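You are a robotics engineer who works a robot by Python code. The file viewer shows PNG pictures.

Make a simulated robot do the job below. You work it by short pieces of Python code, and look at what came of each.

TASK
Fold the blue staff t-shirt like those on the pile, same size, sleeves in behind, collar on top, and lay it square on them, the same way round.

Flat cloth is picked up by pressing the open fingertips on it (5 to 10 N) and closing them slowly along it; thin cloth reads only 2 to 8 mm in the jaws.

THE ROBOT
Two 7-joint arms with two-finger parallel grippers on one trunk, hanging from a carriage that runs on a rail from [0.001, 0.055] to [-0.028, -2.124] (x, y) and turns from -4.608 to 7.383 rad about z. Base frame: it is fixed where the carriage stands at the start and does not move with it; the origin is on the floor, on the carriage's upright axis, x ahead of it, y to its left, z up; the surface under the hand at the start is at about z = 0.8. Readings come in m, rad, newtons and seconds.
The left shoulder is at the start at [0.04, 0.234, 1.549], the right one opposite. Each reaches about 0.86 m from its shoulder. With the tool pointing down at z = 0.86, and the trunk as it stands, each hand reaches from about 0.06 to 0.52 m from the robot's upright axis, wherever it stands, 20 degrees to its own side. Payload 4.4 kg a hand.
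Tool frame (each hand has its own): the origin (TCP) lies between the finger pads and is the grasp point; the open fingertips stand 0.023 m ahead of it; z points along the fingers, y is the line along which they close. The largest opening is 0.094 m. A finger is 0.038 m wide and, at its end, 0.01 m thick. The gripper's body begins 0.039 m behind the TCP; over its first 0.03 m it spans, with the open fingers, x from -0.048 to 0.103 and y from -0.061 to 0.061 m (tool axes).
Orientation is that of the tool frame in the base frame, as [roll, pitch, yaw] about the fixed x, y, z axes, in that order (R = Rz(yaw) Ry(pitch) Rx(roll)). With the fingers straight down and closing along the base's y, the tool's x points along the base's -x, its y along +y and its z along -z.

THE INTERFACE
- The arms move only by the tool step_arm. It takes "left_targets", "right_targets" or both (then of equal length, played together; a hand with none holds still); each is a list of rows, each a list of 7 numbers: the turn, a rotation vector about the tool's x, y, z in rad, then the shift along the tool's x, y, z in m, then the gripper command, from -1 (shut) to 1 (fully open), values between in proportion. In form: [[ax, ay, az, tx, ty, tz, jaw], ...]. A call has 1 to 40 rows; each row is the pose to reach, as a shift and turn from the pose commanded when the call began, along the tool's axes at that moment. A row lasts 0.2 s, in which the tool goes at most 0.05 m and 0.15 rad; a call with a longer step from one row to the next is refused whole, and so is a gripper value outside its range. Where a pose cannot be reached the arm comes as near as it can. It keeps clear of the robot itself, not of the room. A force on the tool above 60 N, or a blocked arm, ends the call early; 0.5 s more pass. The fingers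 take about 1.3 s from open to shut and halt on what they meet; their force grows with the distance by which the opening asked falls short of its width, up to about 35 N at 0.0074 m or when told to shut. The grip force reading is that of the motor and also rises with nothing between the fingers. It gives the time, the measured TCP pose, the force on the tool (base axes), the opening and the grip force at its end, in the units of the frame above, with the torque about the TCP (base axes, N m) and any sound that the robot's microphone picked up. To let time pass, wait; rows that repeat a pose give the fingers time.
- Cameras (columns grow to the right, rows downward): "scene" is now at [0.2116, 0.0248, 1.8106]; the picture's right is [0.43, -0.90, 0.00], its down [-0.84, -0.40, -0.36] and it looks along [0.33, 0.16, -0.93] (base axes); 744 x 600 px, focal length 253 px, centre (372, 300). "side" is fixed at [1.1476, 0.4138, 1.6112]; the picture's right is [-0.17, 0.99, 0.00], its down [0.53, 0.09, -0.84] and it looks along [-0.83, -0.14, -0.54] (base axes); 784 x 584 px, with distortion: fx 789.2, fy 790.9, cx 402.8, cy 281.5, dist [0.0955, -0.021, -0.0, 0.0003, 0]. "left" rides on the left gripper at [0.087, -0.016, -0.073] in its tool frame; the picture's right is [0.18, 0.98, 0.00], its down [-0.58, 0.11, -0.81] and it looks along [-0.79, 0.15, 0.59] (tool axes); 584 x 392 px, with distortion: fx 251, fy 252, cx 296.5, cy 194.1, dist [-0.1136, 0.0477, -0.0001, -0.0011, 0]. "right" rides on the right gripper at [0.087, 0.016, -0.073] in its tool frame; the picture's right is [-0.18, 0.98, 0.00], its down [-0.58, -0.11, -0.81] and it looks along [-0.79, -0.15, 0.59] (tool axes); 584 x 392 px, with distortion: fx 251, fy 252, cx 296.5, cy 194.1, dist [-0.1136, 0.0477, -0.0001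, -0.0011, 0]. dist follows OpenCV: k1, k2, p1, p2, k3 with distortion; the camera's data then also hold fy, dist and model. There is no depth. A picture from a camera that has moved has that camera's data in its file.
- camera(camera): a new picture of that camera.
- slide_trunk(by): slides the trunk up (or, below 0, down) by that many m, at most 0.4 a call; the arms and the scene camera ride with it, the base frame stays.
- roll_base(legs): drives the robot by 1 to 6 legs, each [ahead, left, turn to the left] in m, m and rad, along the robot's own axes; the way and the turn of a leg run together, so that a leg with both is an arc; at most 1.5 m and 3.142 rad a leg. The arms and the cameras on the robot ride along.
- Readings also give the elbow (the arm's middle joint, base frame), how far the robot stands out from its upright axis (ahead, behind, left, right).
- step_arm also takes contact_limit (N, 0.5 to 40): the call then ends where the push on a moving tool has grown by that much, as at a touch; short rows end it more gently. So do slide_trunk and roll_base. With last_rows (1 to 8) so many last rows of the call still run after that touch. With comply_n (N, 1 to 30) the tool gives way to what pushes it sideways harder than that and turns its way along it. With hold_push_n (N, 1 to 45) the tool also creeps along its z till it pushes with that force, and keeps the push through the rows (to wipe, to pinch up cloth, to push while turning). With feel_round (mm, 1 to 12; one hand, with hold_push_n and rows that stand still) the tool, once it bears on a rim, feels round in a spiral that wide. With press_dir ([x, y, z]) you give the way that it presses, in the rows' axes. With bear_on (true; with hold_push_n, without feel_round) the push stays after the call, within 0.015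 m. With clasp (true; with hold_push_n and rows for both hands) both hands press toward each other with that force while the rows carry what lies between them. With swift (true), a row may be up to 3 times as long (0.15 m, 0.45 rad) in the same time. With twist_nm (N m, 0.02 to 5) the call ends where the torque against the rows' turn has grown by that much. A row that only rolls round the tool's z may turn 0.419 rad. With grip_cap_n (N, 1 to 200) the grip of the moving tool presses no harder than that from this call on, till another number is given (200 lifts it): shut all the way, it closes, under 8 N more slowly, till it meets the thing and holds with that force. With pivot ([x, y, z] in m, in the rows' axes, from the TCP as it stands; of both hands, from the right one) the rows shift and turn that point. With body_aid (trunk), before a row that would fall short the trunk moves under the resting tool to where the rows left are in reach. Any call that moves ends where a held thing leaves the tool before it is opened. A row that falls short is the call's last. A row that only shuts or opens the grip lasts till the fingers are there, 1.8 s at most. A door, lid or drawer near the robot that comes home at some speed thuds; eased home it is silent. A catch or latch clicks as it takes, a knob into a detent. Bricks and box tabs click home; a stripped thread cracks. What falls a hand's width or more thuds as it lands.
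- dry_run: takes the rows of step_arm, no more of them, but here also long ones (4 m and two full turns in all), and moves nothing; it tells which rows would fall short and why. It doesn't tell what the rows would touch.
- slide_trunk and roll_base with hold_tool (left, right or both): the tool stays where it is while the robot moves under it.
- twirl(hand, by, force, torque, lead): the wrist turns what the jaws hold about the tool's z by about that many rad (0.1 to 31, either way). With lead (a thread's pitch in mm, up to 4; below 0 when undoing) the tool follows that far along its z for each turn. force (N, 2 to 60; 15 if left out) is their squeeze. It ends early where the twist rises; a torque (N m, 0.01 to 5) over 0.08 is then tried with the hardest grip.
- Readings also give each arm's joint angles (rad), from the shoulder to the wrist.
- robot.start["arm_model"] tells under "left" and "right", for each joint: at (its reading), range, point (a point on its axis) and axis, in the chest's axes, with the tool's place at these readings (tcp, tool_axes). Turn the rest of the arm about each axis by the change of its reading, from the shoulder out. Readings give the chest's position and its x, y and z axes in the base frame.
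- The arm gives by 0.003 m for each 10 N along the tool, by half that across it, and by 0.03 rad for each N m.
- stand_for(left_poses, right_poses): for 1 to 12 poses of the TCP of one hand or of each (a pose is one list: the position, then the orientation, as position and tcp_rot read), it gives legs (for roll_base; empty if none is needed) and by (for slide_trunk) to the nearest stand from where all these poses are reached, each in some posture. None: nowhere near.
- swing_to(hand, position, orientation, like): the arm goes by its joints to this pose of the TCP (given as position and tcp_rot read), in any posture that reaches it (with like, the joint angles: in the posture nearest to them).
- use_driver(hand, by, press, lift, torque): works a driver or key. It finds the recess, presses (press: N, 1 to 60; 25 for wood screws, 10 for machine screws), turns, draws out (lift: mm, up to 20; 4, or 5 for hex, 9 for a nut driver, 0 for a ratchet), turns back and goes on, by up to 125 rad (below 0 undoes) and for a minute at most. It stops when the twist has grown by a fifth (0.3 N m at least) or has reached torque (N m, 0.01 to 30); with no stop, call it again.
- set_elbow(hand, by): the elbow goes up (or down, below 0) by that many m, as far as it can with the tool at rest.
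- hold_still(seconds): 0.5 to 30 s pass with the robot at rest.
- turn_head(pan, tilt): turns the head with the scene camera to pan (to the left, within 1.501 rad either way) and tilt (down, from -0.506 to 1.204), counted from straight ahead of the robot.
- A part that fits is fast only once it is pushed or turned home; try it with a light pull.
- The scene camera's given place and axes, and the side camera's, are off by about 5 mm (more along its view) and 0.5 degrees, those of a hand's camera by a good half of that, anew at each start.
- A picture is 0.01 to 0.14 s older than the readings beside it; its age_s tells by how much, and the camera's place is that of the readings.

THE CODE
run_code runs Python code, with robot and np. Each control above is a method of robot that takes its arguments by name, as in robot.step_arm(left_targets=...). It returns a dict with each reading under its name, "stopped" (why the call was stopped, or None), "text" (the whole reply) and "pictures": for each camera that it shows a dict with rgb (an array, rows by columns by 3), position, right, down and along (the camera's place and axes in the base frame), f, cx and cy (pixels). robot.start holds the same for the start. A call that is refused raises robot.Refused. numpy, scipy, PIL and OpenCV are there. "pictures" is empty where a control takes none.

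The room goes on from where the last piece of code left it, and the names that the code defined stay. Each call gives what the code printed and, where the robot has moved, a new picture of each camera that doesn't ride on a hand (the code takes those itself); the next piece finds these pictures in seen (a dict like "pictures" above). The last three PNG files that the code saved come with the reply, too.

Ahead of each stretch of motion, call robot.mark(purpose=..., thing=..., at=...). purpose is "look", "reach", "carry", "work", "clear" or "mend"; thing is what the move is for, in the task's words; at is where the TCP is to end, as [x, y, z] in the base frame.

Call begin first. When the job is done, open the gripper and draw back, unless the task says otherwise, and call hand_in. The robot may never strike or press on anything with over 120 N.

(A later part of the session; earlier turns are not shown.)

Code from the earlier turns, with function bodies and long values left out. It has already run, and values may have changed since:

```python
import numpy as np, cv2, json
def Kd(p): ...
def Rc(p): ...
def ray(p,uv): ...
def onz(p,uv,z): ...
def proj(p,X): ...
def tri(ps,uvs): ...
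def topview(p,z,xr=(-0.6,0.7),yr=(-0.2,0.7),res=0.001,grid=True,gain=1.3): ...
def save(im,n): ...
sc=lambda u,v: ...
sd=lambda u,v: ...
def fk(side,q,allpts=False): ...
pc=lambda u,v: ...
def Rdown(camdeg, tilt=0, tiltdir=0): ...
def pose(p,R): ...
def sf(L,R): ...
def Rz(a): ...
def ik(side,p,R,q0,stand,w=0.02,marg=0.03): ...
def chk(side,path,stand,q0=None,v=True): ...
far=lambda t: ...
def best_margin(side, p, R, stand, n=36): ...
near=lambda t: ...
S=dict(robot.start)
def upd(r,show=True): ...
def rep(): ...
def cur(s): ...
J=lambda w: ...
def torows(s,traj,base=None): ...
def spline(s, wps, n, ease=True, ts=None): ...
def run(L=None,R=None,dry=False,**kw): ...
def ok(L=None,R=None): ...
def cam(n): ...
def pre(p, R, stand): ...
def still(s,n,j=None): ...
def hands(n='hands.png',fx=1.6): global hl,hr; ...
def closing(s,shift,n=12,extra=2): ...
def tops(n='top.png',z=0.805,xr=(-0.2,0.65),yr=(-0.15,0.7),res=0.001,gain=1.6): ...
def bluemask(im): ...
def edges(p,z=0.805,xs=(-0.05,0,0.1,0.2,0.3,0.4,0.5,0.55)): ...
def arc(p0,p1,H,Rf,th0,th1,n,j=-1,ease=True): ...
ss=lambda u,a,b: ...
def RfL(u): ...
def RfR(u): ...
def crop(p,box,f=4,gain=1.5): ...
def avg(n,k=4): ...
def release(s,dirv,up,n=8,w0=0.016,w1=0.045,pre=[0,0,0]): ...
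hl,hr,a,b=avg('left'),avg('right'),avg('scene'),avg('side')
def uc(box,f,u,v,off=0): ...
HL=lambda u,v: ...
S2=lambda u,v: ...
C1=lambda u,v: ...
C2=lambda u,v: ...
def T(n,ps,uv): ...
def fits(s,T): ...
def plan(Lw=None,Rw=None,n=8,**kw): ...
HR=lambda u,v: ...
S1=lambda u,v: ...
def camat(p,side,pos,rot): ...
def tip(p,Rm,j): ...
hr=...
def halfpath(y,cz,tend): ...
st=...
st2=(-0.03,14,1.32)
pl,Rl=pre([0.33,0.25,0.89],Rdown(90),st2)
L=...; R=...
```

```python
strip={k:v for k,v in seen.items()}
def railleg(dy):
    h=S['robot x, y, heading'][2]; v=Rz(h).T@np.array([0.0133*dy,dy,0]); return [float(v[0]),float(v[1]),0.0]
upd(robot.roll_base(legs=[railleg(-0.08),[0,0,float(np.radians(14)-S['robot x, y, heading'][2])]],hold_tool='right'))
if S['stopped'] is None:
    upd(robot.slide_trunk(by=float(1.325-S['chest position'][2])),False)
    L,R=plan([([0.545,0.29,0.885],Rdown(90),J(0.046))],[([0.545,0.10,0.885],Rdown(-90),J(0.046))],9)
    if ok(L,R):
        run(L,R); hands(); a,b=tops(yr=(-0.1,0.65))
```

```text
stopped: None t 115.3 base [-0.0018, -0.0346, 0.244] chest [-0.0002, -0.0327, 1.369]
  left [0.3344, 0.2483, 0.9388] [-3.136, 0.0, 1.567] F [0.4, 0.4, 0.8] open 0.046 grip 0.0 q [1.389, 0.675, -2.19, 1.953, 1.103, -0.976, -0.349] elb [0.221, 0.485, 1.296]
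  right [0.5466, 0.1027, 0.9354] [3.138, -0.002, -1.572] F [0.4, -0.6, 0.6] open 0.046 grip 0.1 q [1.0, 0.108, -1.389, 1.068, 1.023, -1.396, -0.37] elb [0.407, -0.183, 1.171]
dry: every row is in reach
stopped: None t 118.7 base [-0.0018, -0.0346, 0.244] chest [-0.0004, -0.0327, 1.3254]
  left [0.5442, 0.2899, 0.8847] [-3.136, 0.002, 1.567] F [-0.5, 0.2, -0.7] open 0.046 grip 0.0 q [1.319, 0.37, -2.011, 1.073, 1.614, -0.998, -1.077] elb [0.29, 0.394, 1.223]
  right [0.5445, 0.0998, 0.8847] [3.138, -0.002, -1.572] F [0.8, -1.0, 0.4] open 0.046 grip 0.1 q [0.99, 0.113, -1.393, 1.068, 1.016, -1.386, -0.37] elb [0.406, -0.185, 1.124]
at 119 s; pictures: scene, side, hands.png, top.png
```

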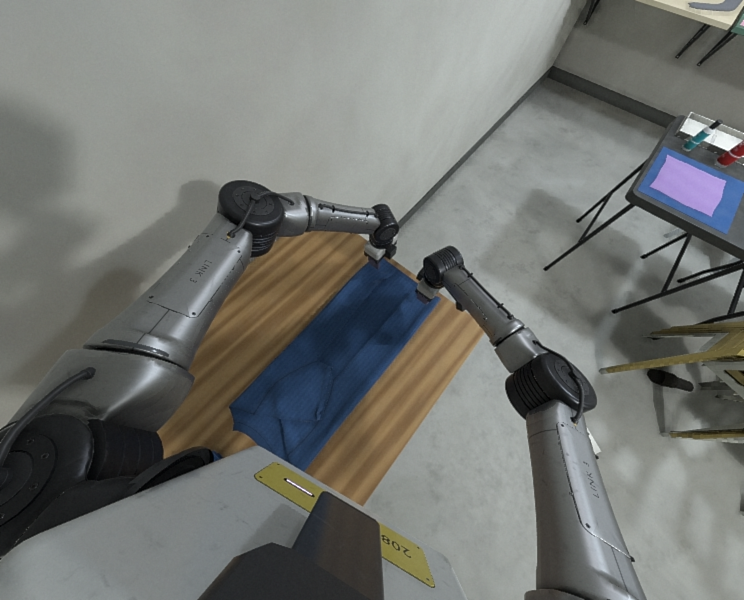

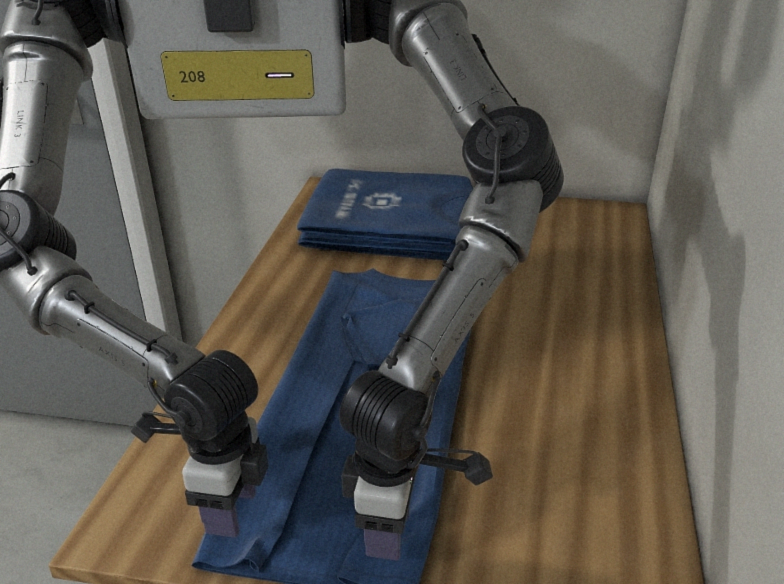

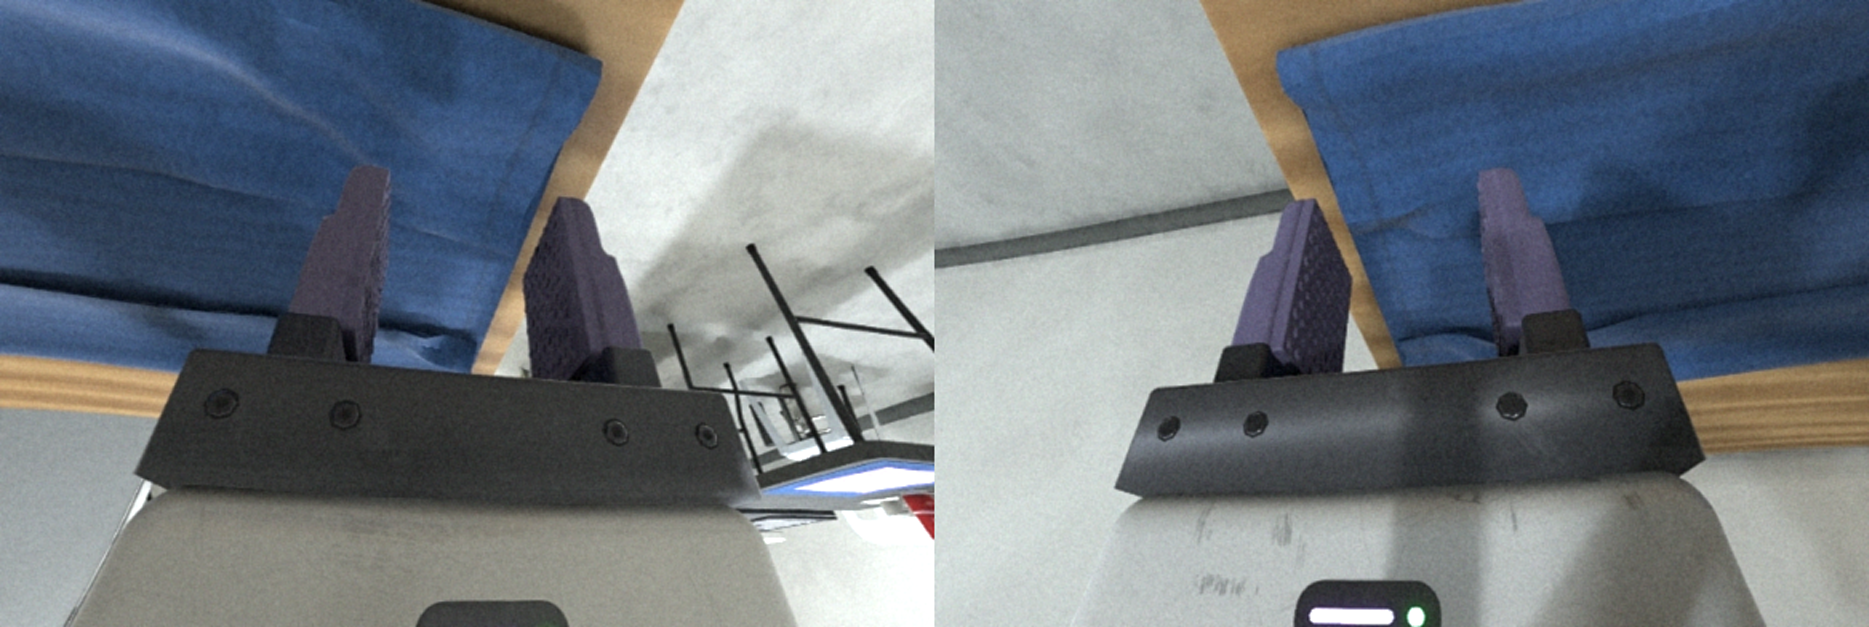

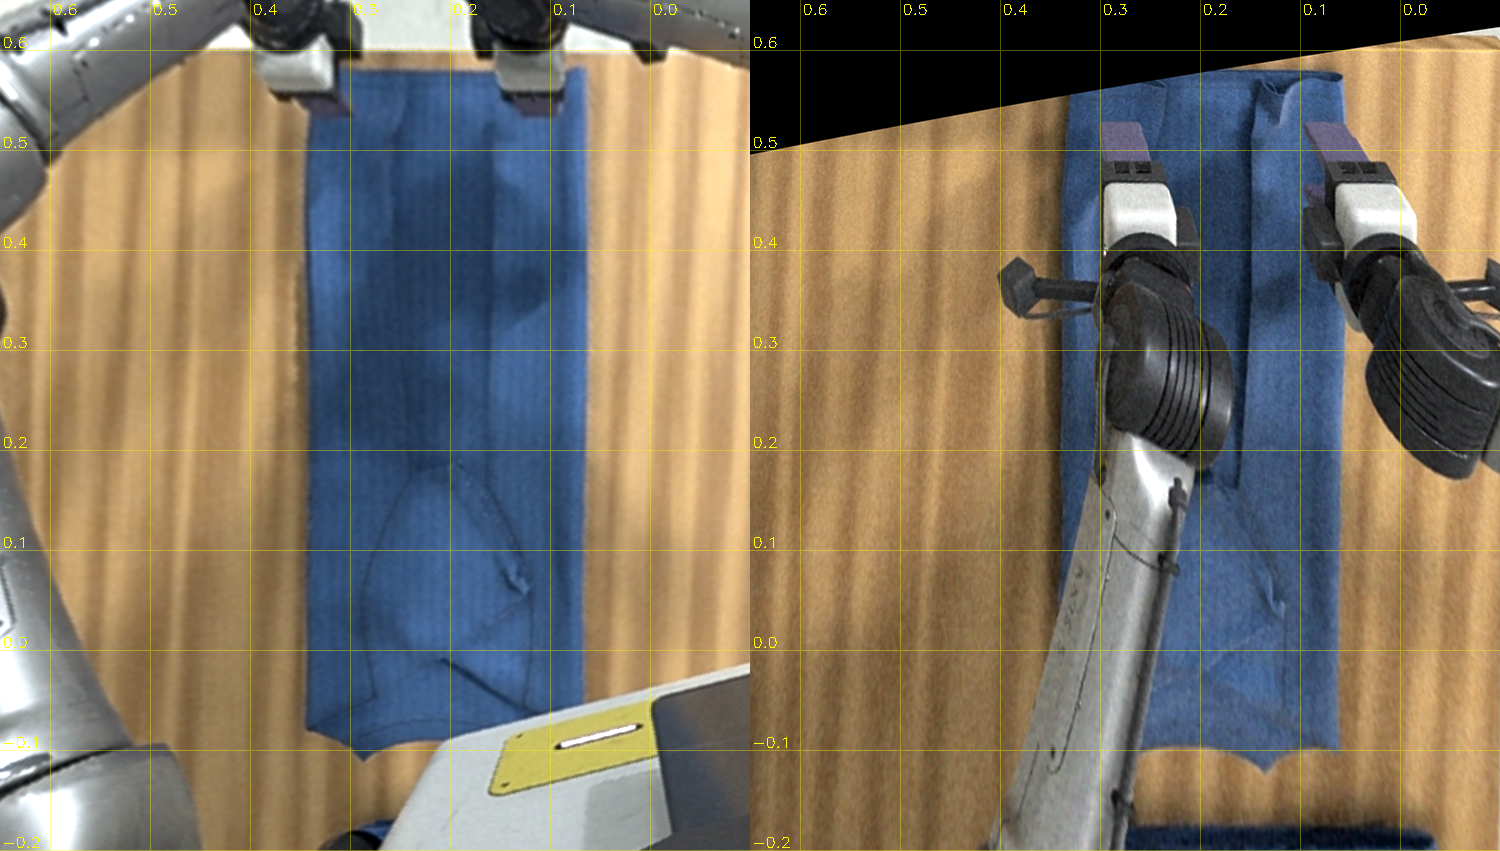

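```python
el=onz(hl,[(560/1.6,160/1.6),(505/1.6,290/1.6)],0.805); er=onz(hr,[((1318-934)/1.6,148/1.6),((1375-934)/1.6,295/1.6)],0.805); print(el,er)
xh=float(np.mean([el[0,0],er[0,0]])); print(xh)
gx=xh-0.015-0.023
L,R=plan([([gx,0.287,0.838],Rdown(90),J(0.046))],[([gx,0.103,0.838],Rdown(-90),J(0.046))],5)
if ok(L,R):
    run(L,R); run(still('left',7),still('right',7),hold_push_n=7); hands()
```

```text
[[0.58243034 0.28655315 0.805     ]
 [0.58028221 0.19561419 0.805     ]] [[0.58096629 0.09642716 0.805     ]
 [0.58197949 0.19594894 0.805     ]]
0.58169831013908
dry: every row is in reach
stopped: None t 120.1 base [-0.0018, -0.0346, 0.244] chest [-0.0002, -0.0328, 1.3254]
  left [0.545, 0.2867, 0.8375] [3.14, -0.005, 1.569] F [1.1, 0.6, 0.1] open 0.046 grip 0.0 q [1.218, 0.305, -1.991, 0.92, 1.597, -0.953, -1.136] elb [0.29, 0.369, 1.187]
  right [0.5436, 0.1022, 0.8374] [-3.138, 0.004, -1.573] F [0.2, -0.2, 0.8] open 0.046 grip 0.1 q [0.937, 0.052, -1.403, 0.911, 0.983, -1.283, -0.436] elb [0.389, -0.166, 1.107]
stopped: None t 121.7 base [-0.0018, -0.0346, 0.244] chest [0.0, -0.0327, 1.3256]
  left [0.5456, 0.2871, 0.8281] [3.136, -0.005, 1.569] F [-1.5, -1.2, 8.0] open 0.046 grip 0.1 q [1.196, 0.291, -1.983, 0.881, 1.597, -0.944, -1.155] elb [0.29, 0.363, 1.18]
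  right [0.5445, 0.1031, 0.8279] [-3.138, 0.004, -1.573] F [-2.2, -1.2, 7.4] open 0.046 grip 0.0 q [0.929, 0.033, -1.401, 0.864, 0.981, -1.26, -0.457] elb [0.385, -0.159, 1.105]
at 122 s; pictures: scene, side, hands.png
```

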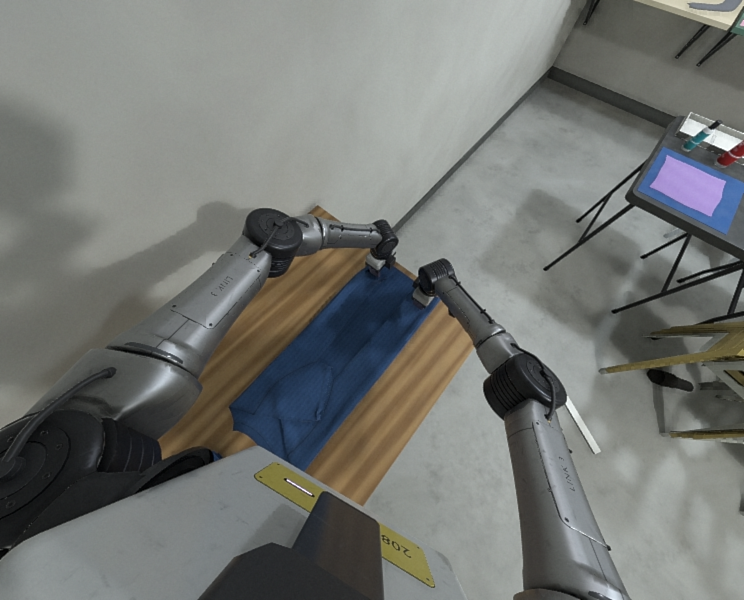

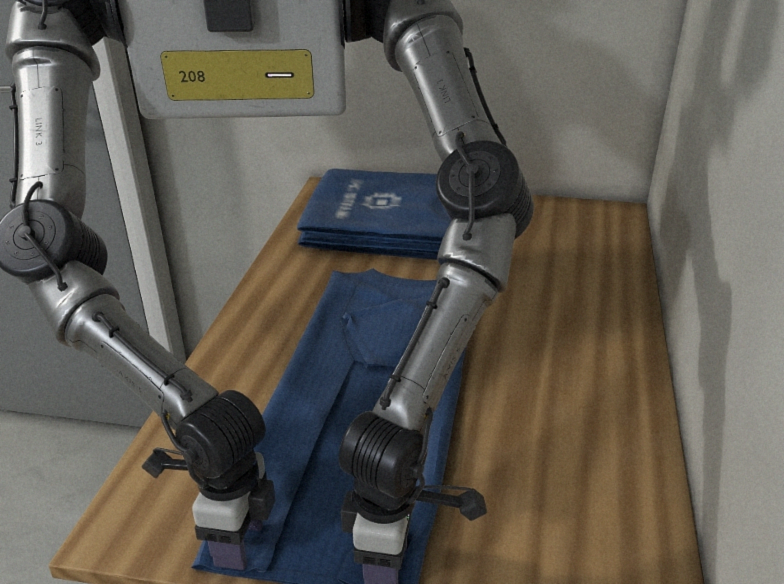

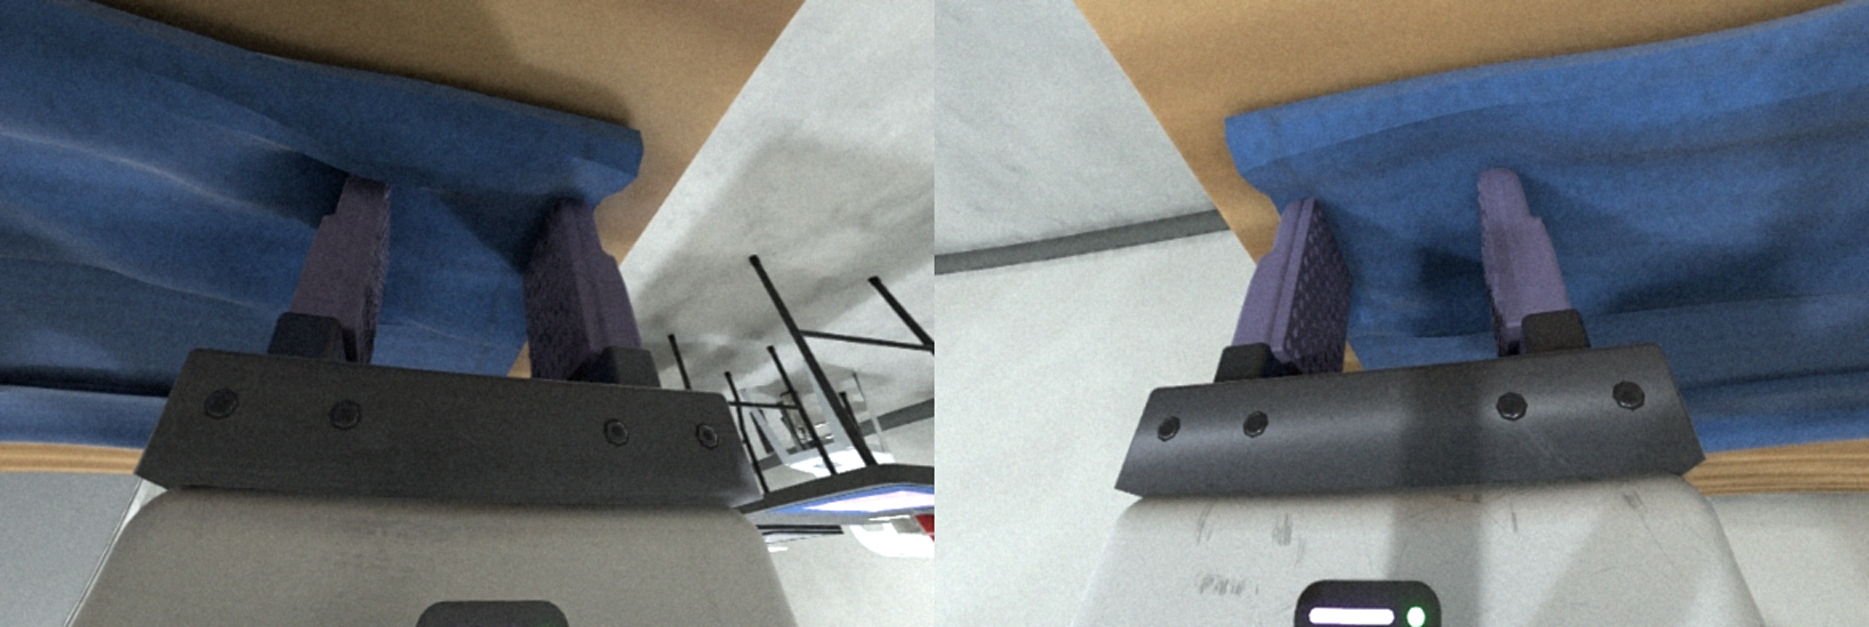

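```python
run(closing('left',[-0.018,0,0],n=11),closing('right',[-0.018,0,0],n=11),hold_push_n=7)
hands()
```

```text
stopped: None t 124.6 base [-0.0018, -0.0346, 0.244] chest [0.0009, -0.0325, 1.3254]
  left [0.5305, 0.2872, 0.8283] [3.133, -0.005, 1.569] F [3.7, 0.8, 7.3] open 0.0081 grip 35.1 q [1.208, 0.34, -1.998, 0.993, 1.55, -0.925, -1.079] elb [0.283, 0.38, 1.185]
  right [0.5286, 0.104, 0.8279] [-3.135, 0.007, -1.571] F [2.3, -0.5, 5.4] open 0.0047 grip 8.5 q [0.908, 0.063, -1.41, 0.958, 0.955, -1.278, -0.394] elb [0.384, -0.171, 1.098]
at 125 s; pictures: scene, side, hands.png
```

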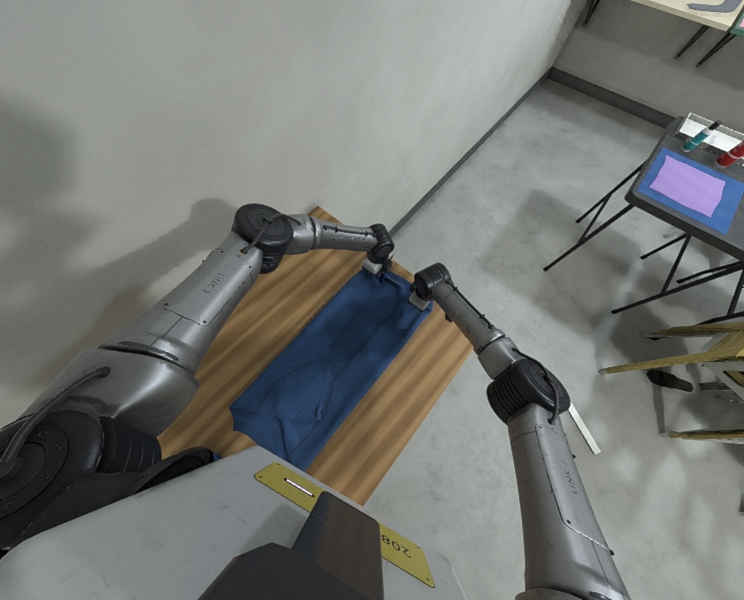

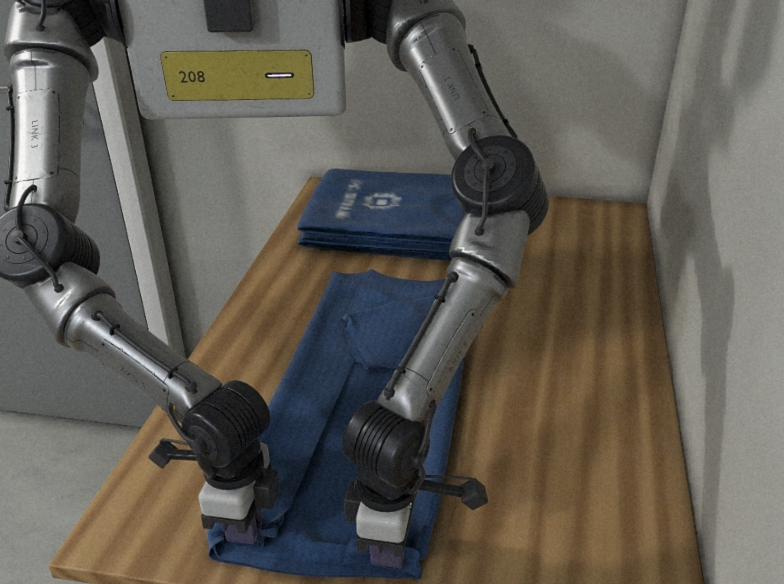

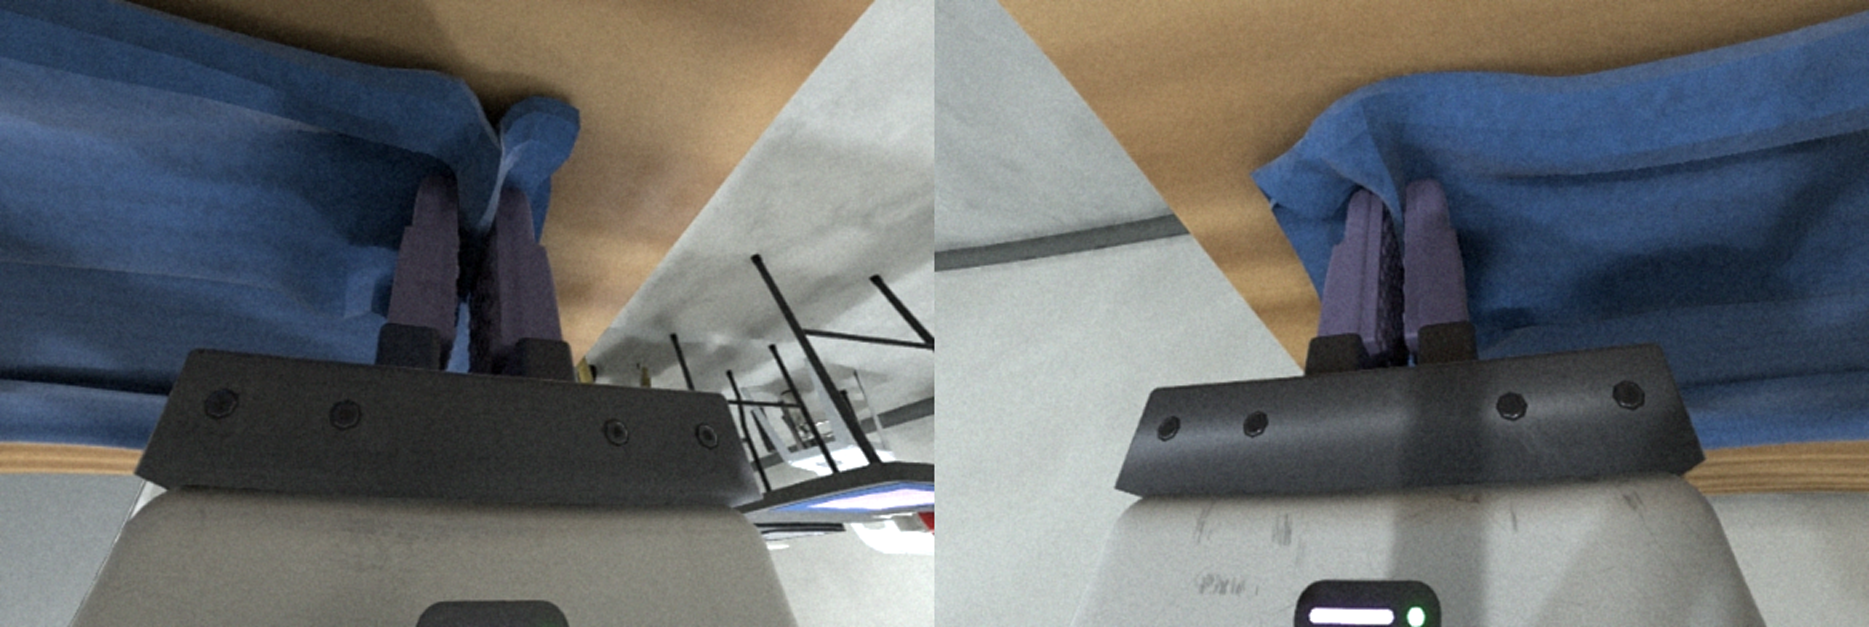

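```python
robot.mark(purpose='work',thing='hem of the blue t-shirt, folded up to the shoulders',at=[-0.03,0.195,0.86])
L,R=plan([tip([0.505,0.288,0.84],Rdown(90,0,0),-1)],[tip([0.505,0.103,0.84],Rdown(-90,0,0),-1)],6)
run(L,R); hands()
b=avg('side'); save(crop(b,(170,460,450,584),6,2),'c1.png')
```

```text
stopped: None t 126.3 base [-0.0018, -0.0346, 0.244] chest [-0.0002, -0.0328, 1.3254]
  left [0.5015, 0.2875, 0.8592] [-3.136, 0.002, 1.578] F [0.5, 0.8, -1.7] open 0.0078 grip 34.0 q [1.279, 0.449, -2.016, 1.23, 1.492, -0.955, -0.941] elb [0.27, 0.417, 1.212]
  right [0.5024, 0.1017, 0.8601] [3.14, 0.0, -1.571] F [0.1, -1.3, 0.5] open 0.0044 grip 7.8 q [0.916, 0.131, -1.407, 1.173, 0.946, -1.386, -0.279] elb [0.391, -0.195, 1.101]
at 127 s; pictures: scene, side, hands.png, c1.png
```

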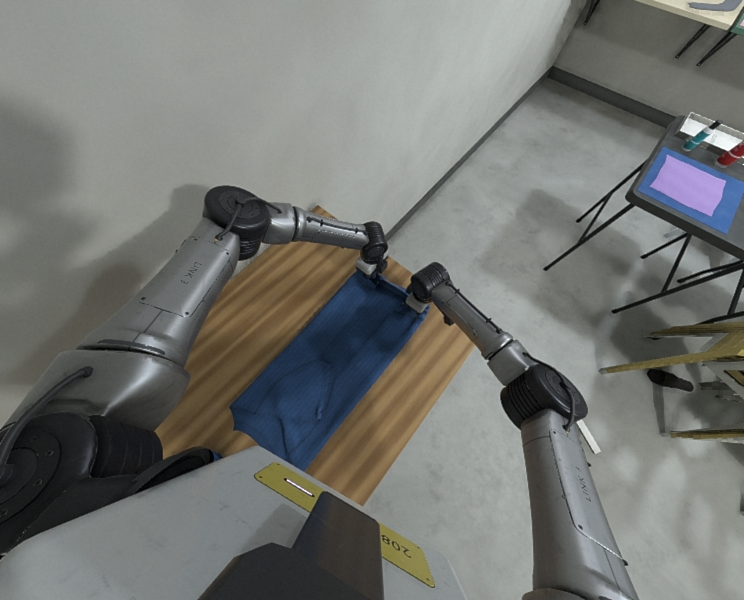

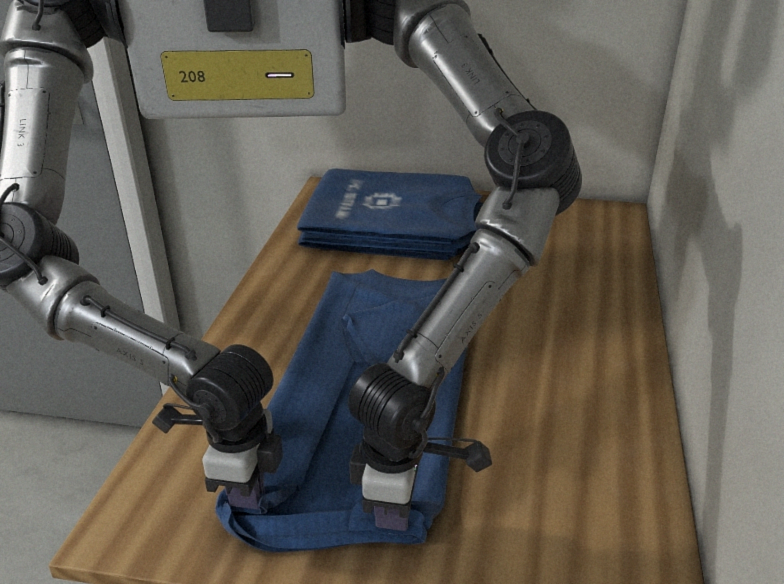

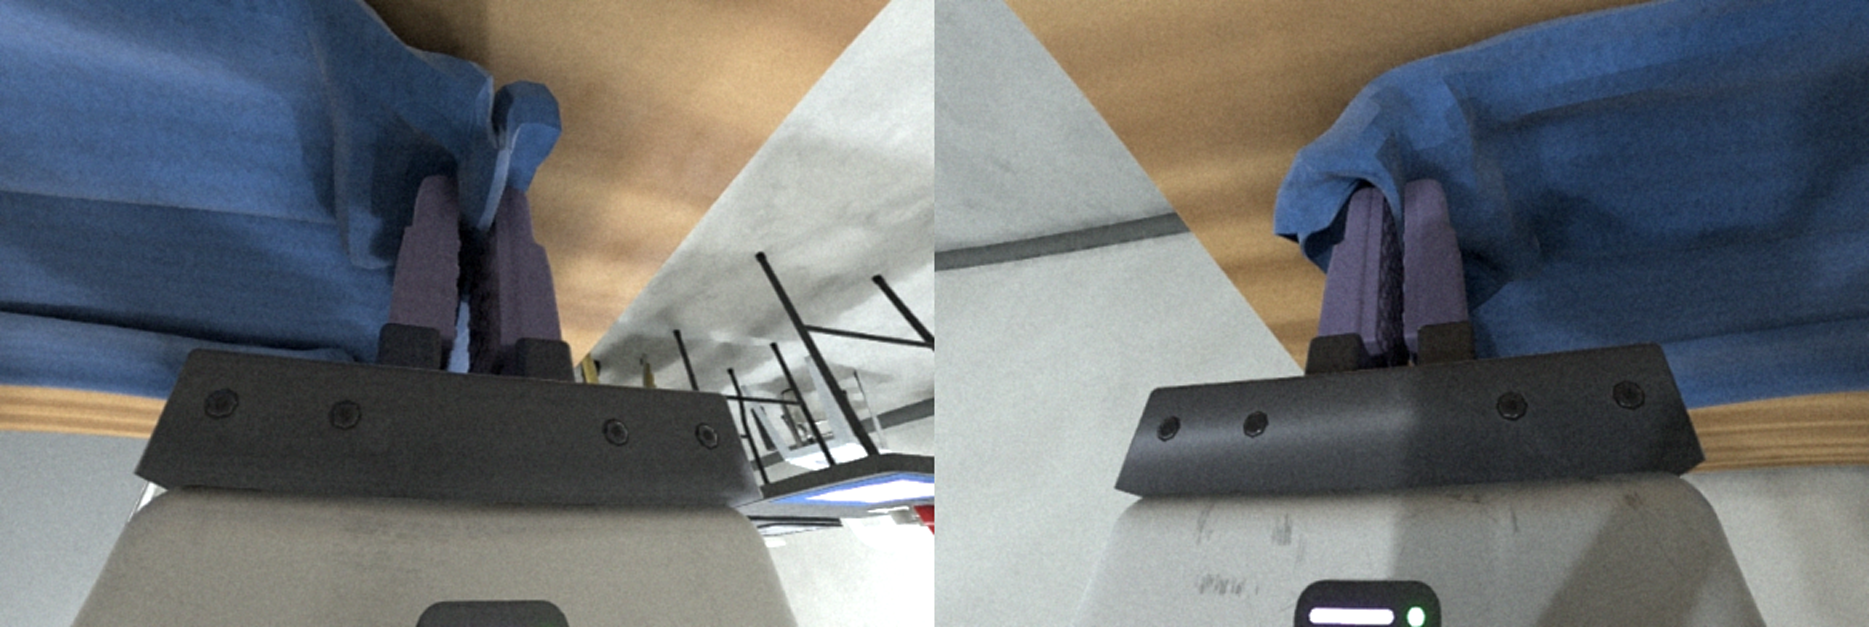

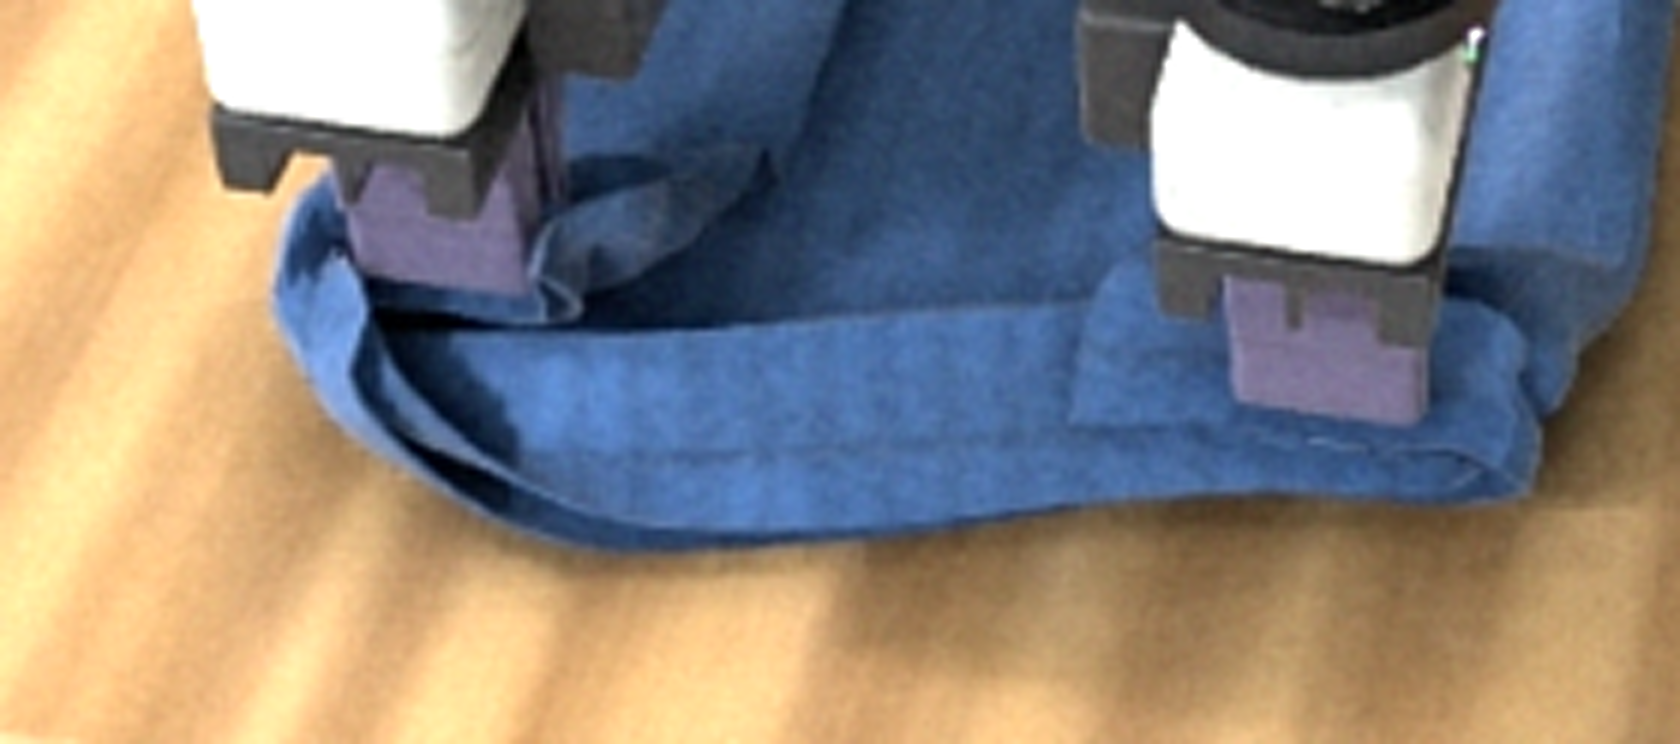

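```python
L,R=plan([tip([0.45,0.289,0.872],Rdown(90,5,0),-1),tip([0.405,0.289,0.885],Rdown(90,12,0),-1)],[tip([0.45,0.102,0.872],Rdown(-90,5,0),-1),tip([0.405,0.102,0.885],Rdown(-90,12,0),-1)],8)
run(L,R)
upd(robot.slide_trunk(by=0.11))
b=avg('side'); save(crop(b,(170,330,470,584),4,1.8),'c1.png')
Lw=[tip([x,0.290,z],Rdown(90,t,0),-1) for x,z,t in[(0.33,1.025,22),(0.25,1.04,32),(0.16,0.995,38),(0.08,0.93,38),(0.01,0.865,35)]]
Rw=[tip([x,0.103,z],Rdown(-90,t,0),-1) for x,z,t in[(0.33,1.025,22),(0.25,1.04,32),(0.16,0.995,38),(0.08,0.93,38),(0.01,0.865,35)]]
L,R=plan(Lw,Rw,28); ok(L,R)
```

```text
stopped: None t 128.7 base [-0.0019, -0.0345, 0.244] chest [-0.0002, -0.0327, 1.326]
  left [0.3995, 0.2898, 0.9071] [2.932, 0.005, 1.566] F [0.8, 1.5, 0.1] open 0.0078 grip 33.3 q [1.368, 0.752, -2.094, 1.854, 0.967, -0.89, -0.431] elb [0.2, 0.502, 1.252]
  right [0.4002, 0.1023, 0.907] [-2.934, -0.005, -1.573] F [-0.3, -0.7, 1.1] open 0.0044 grip 6.9 q [0.876, 0.197, -1.506, 1.676, 0.681, -1.592, 0.131] elb [0.385, -0.223, 1.089]
stopped: None t 130.7 base [-0.0018, -0.0346, 0.244] chest [-0.0004, -0.0328, 1.4353]
  left [0.3997, 0.2892, 1.0161] [2.932, 0.005, 1.564] F [-0.2, 0.8, -0.8] open 0.0078 grip 34.4 q [1.384, 0.744, -2.117, 1.852, 0.97, -0.878, -0.422] elb [0.203, 0.5, 1.365]
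  right [0.3998, 0.1024, 1.0166] [-2.934, -0.005, -1.571] F [0.5, -0.4, 0.2] open 0.0044 grip 6.8 q [0.89, 0.197, -1.522, 1.674, 0.695, -1.583, 0.141] elb [0.388, -0.222, 1.202]
dry: every row is in reach
at 132 s; pictures: scene, side, c1.png
```

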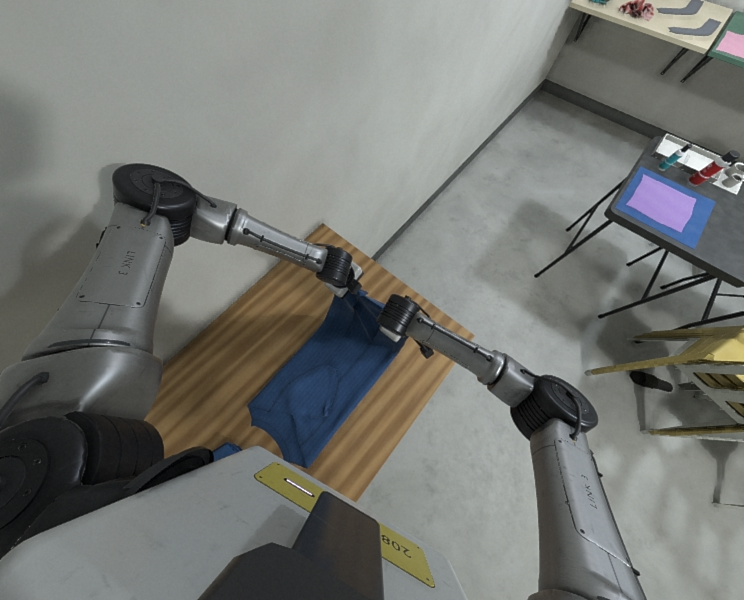

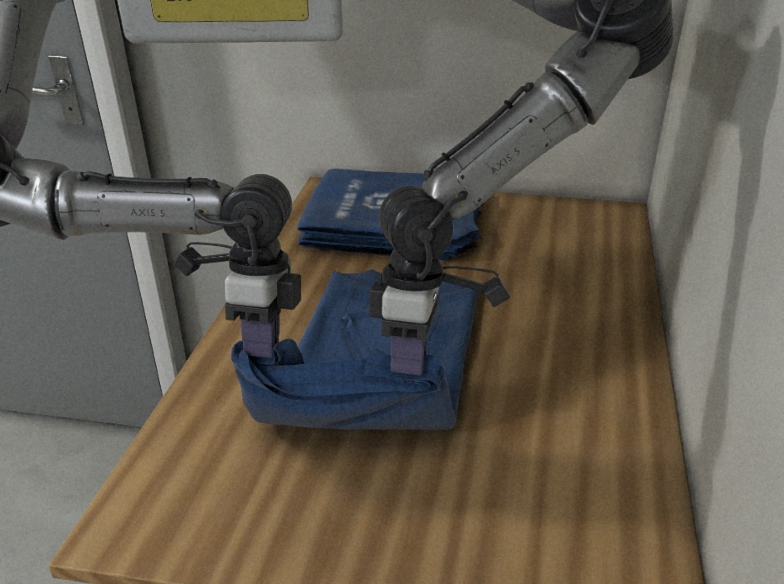

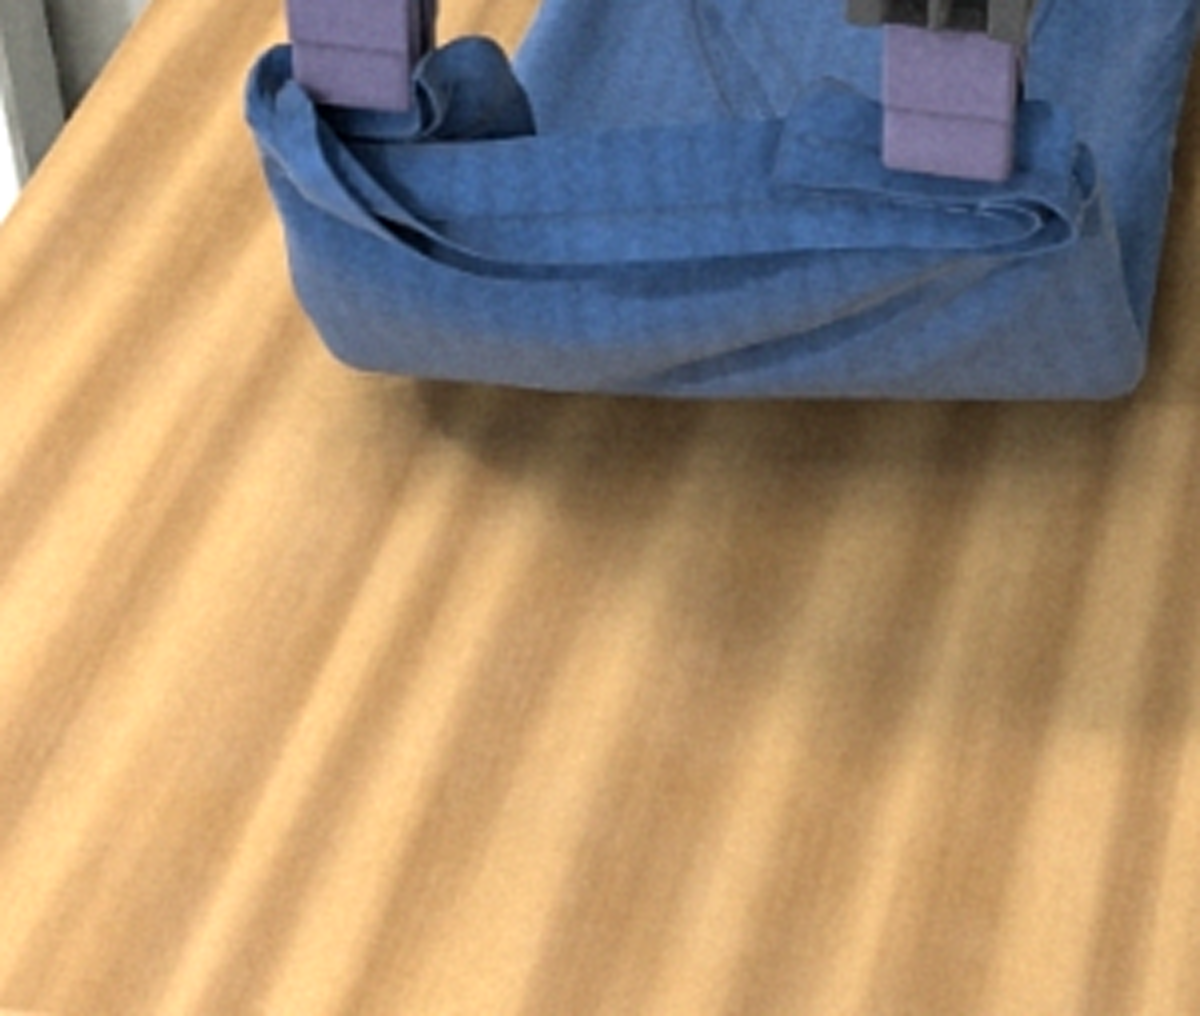

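```python
Lw=[tip([x,0.290,z],Rdown(90,t,0),-1) for x,z,t in[(0.33,1.02,22),(0.25,1.03,32),(0.165,0.985,38),(0.09,0.925,38),(0.02,0.862,35)]]
Rw=[tip([x,0.102,z],Rdown(-90,t,0),-1) for x,z,t in[(0.33,1.02,22),(0.25,1.03,32),(0.165,0.985,38),(0.09,0.925,38),(0.02,0.862,35)]]
L,R=plan(Lw,Rw,28)
if ok(L,R):
    run(L,R); hands(); a,b=tops(z=0.812,xr=(-0.2,0.35),yr=(-0.05,0.45),res=0.0006)
```

```text
dry: every row is in reach
stopped: None t 139.1 base [-0.0018, -0.0346, 0.244] chest [-0.0001, -0.0328, 1.4355]
  left [0.0079, 0.2892, 0.8809] [2.529, -0.007, 1.573] F [0.8, 1.7, 1.4] open 0.0075 grip 32.5 q [0.323, 1.072, -2.115, 1.99, -0.888, -1.121, 0.511] elb [-0.047, 0.523, 1.238]
  right [0.0066, 0.1016, 0.882] [-2.529, 0.003, -1.567] F [0.8, 0.1, 0.9] open 0.0044 grip 6.7 q [-0.379, -0.103, -1.365, 1.395, -1.011, -1.496, 0.15] elb [-0.049, -0.215, 1.09]
at 140 s; pictures: scene, side, hands.png, top.png
```

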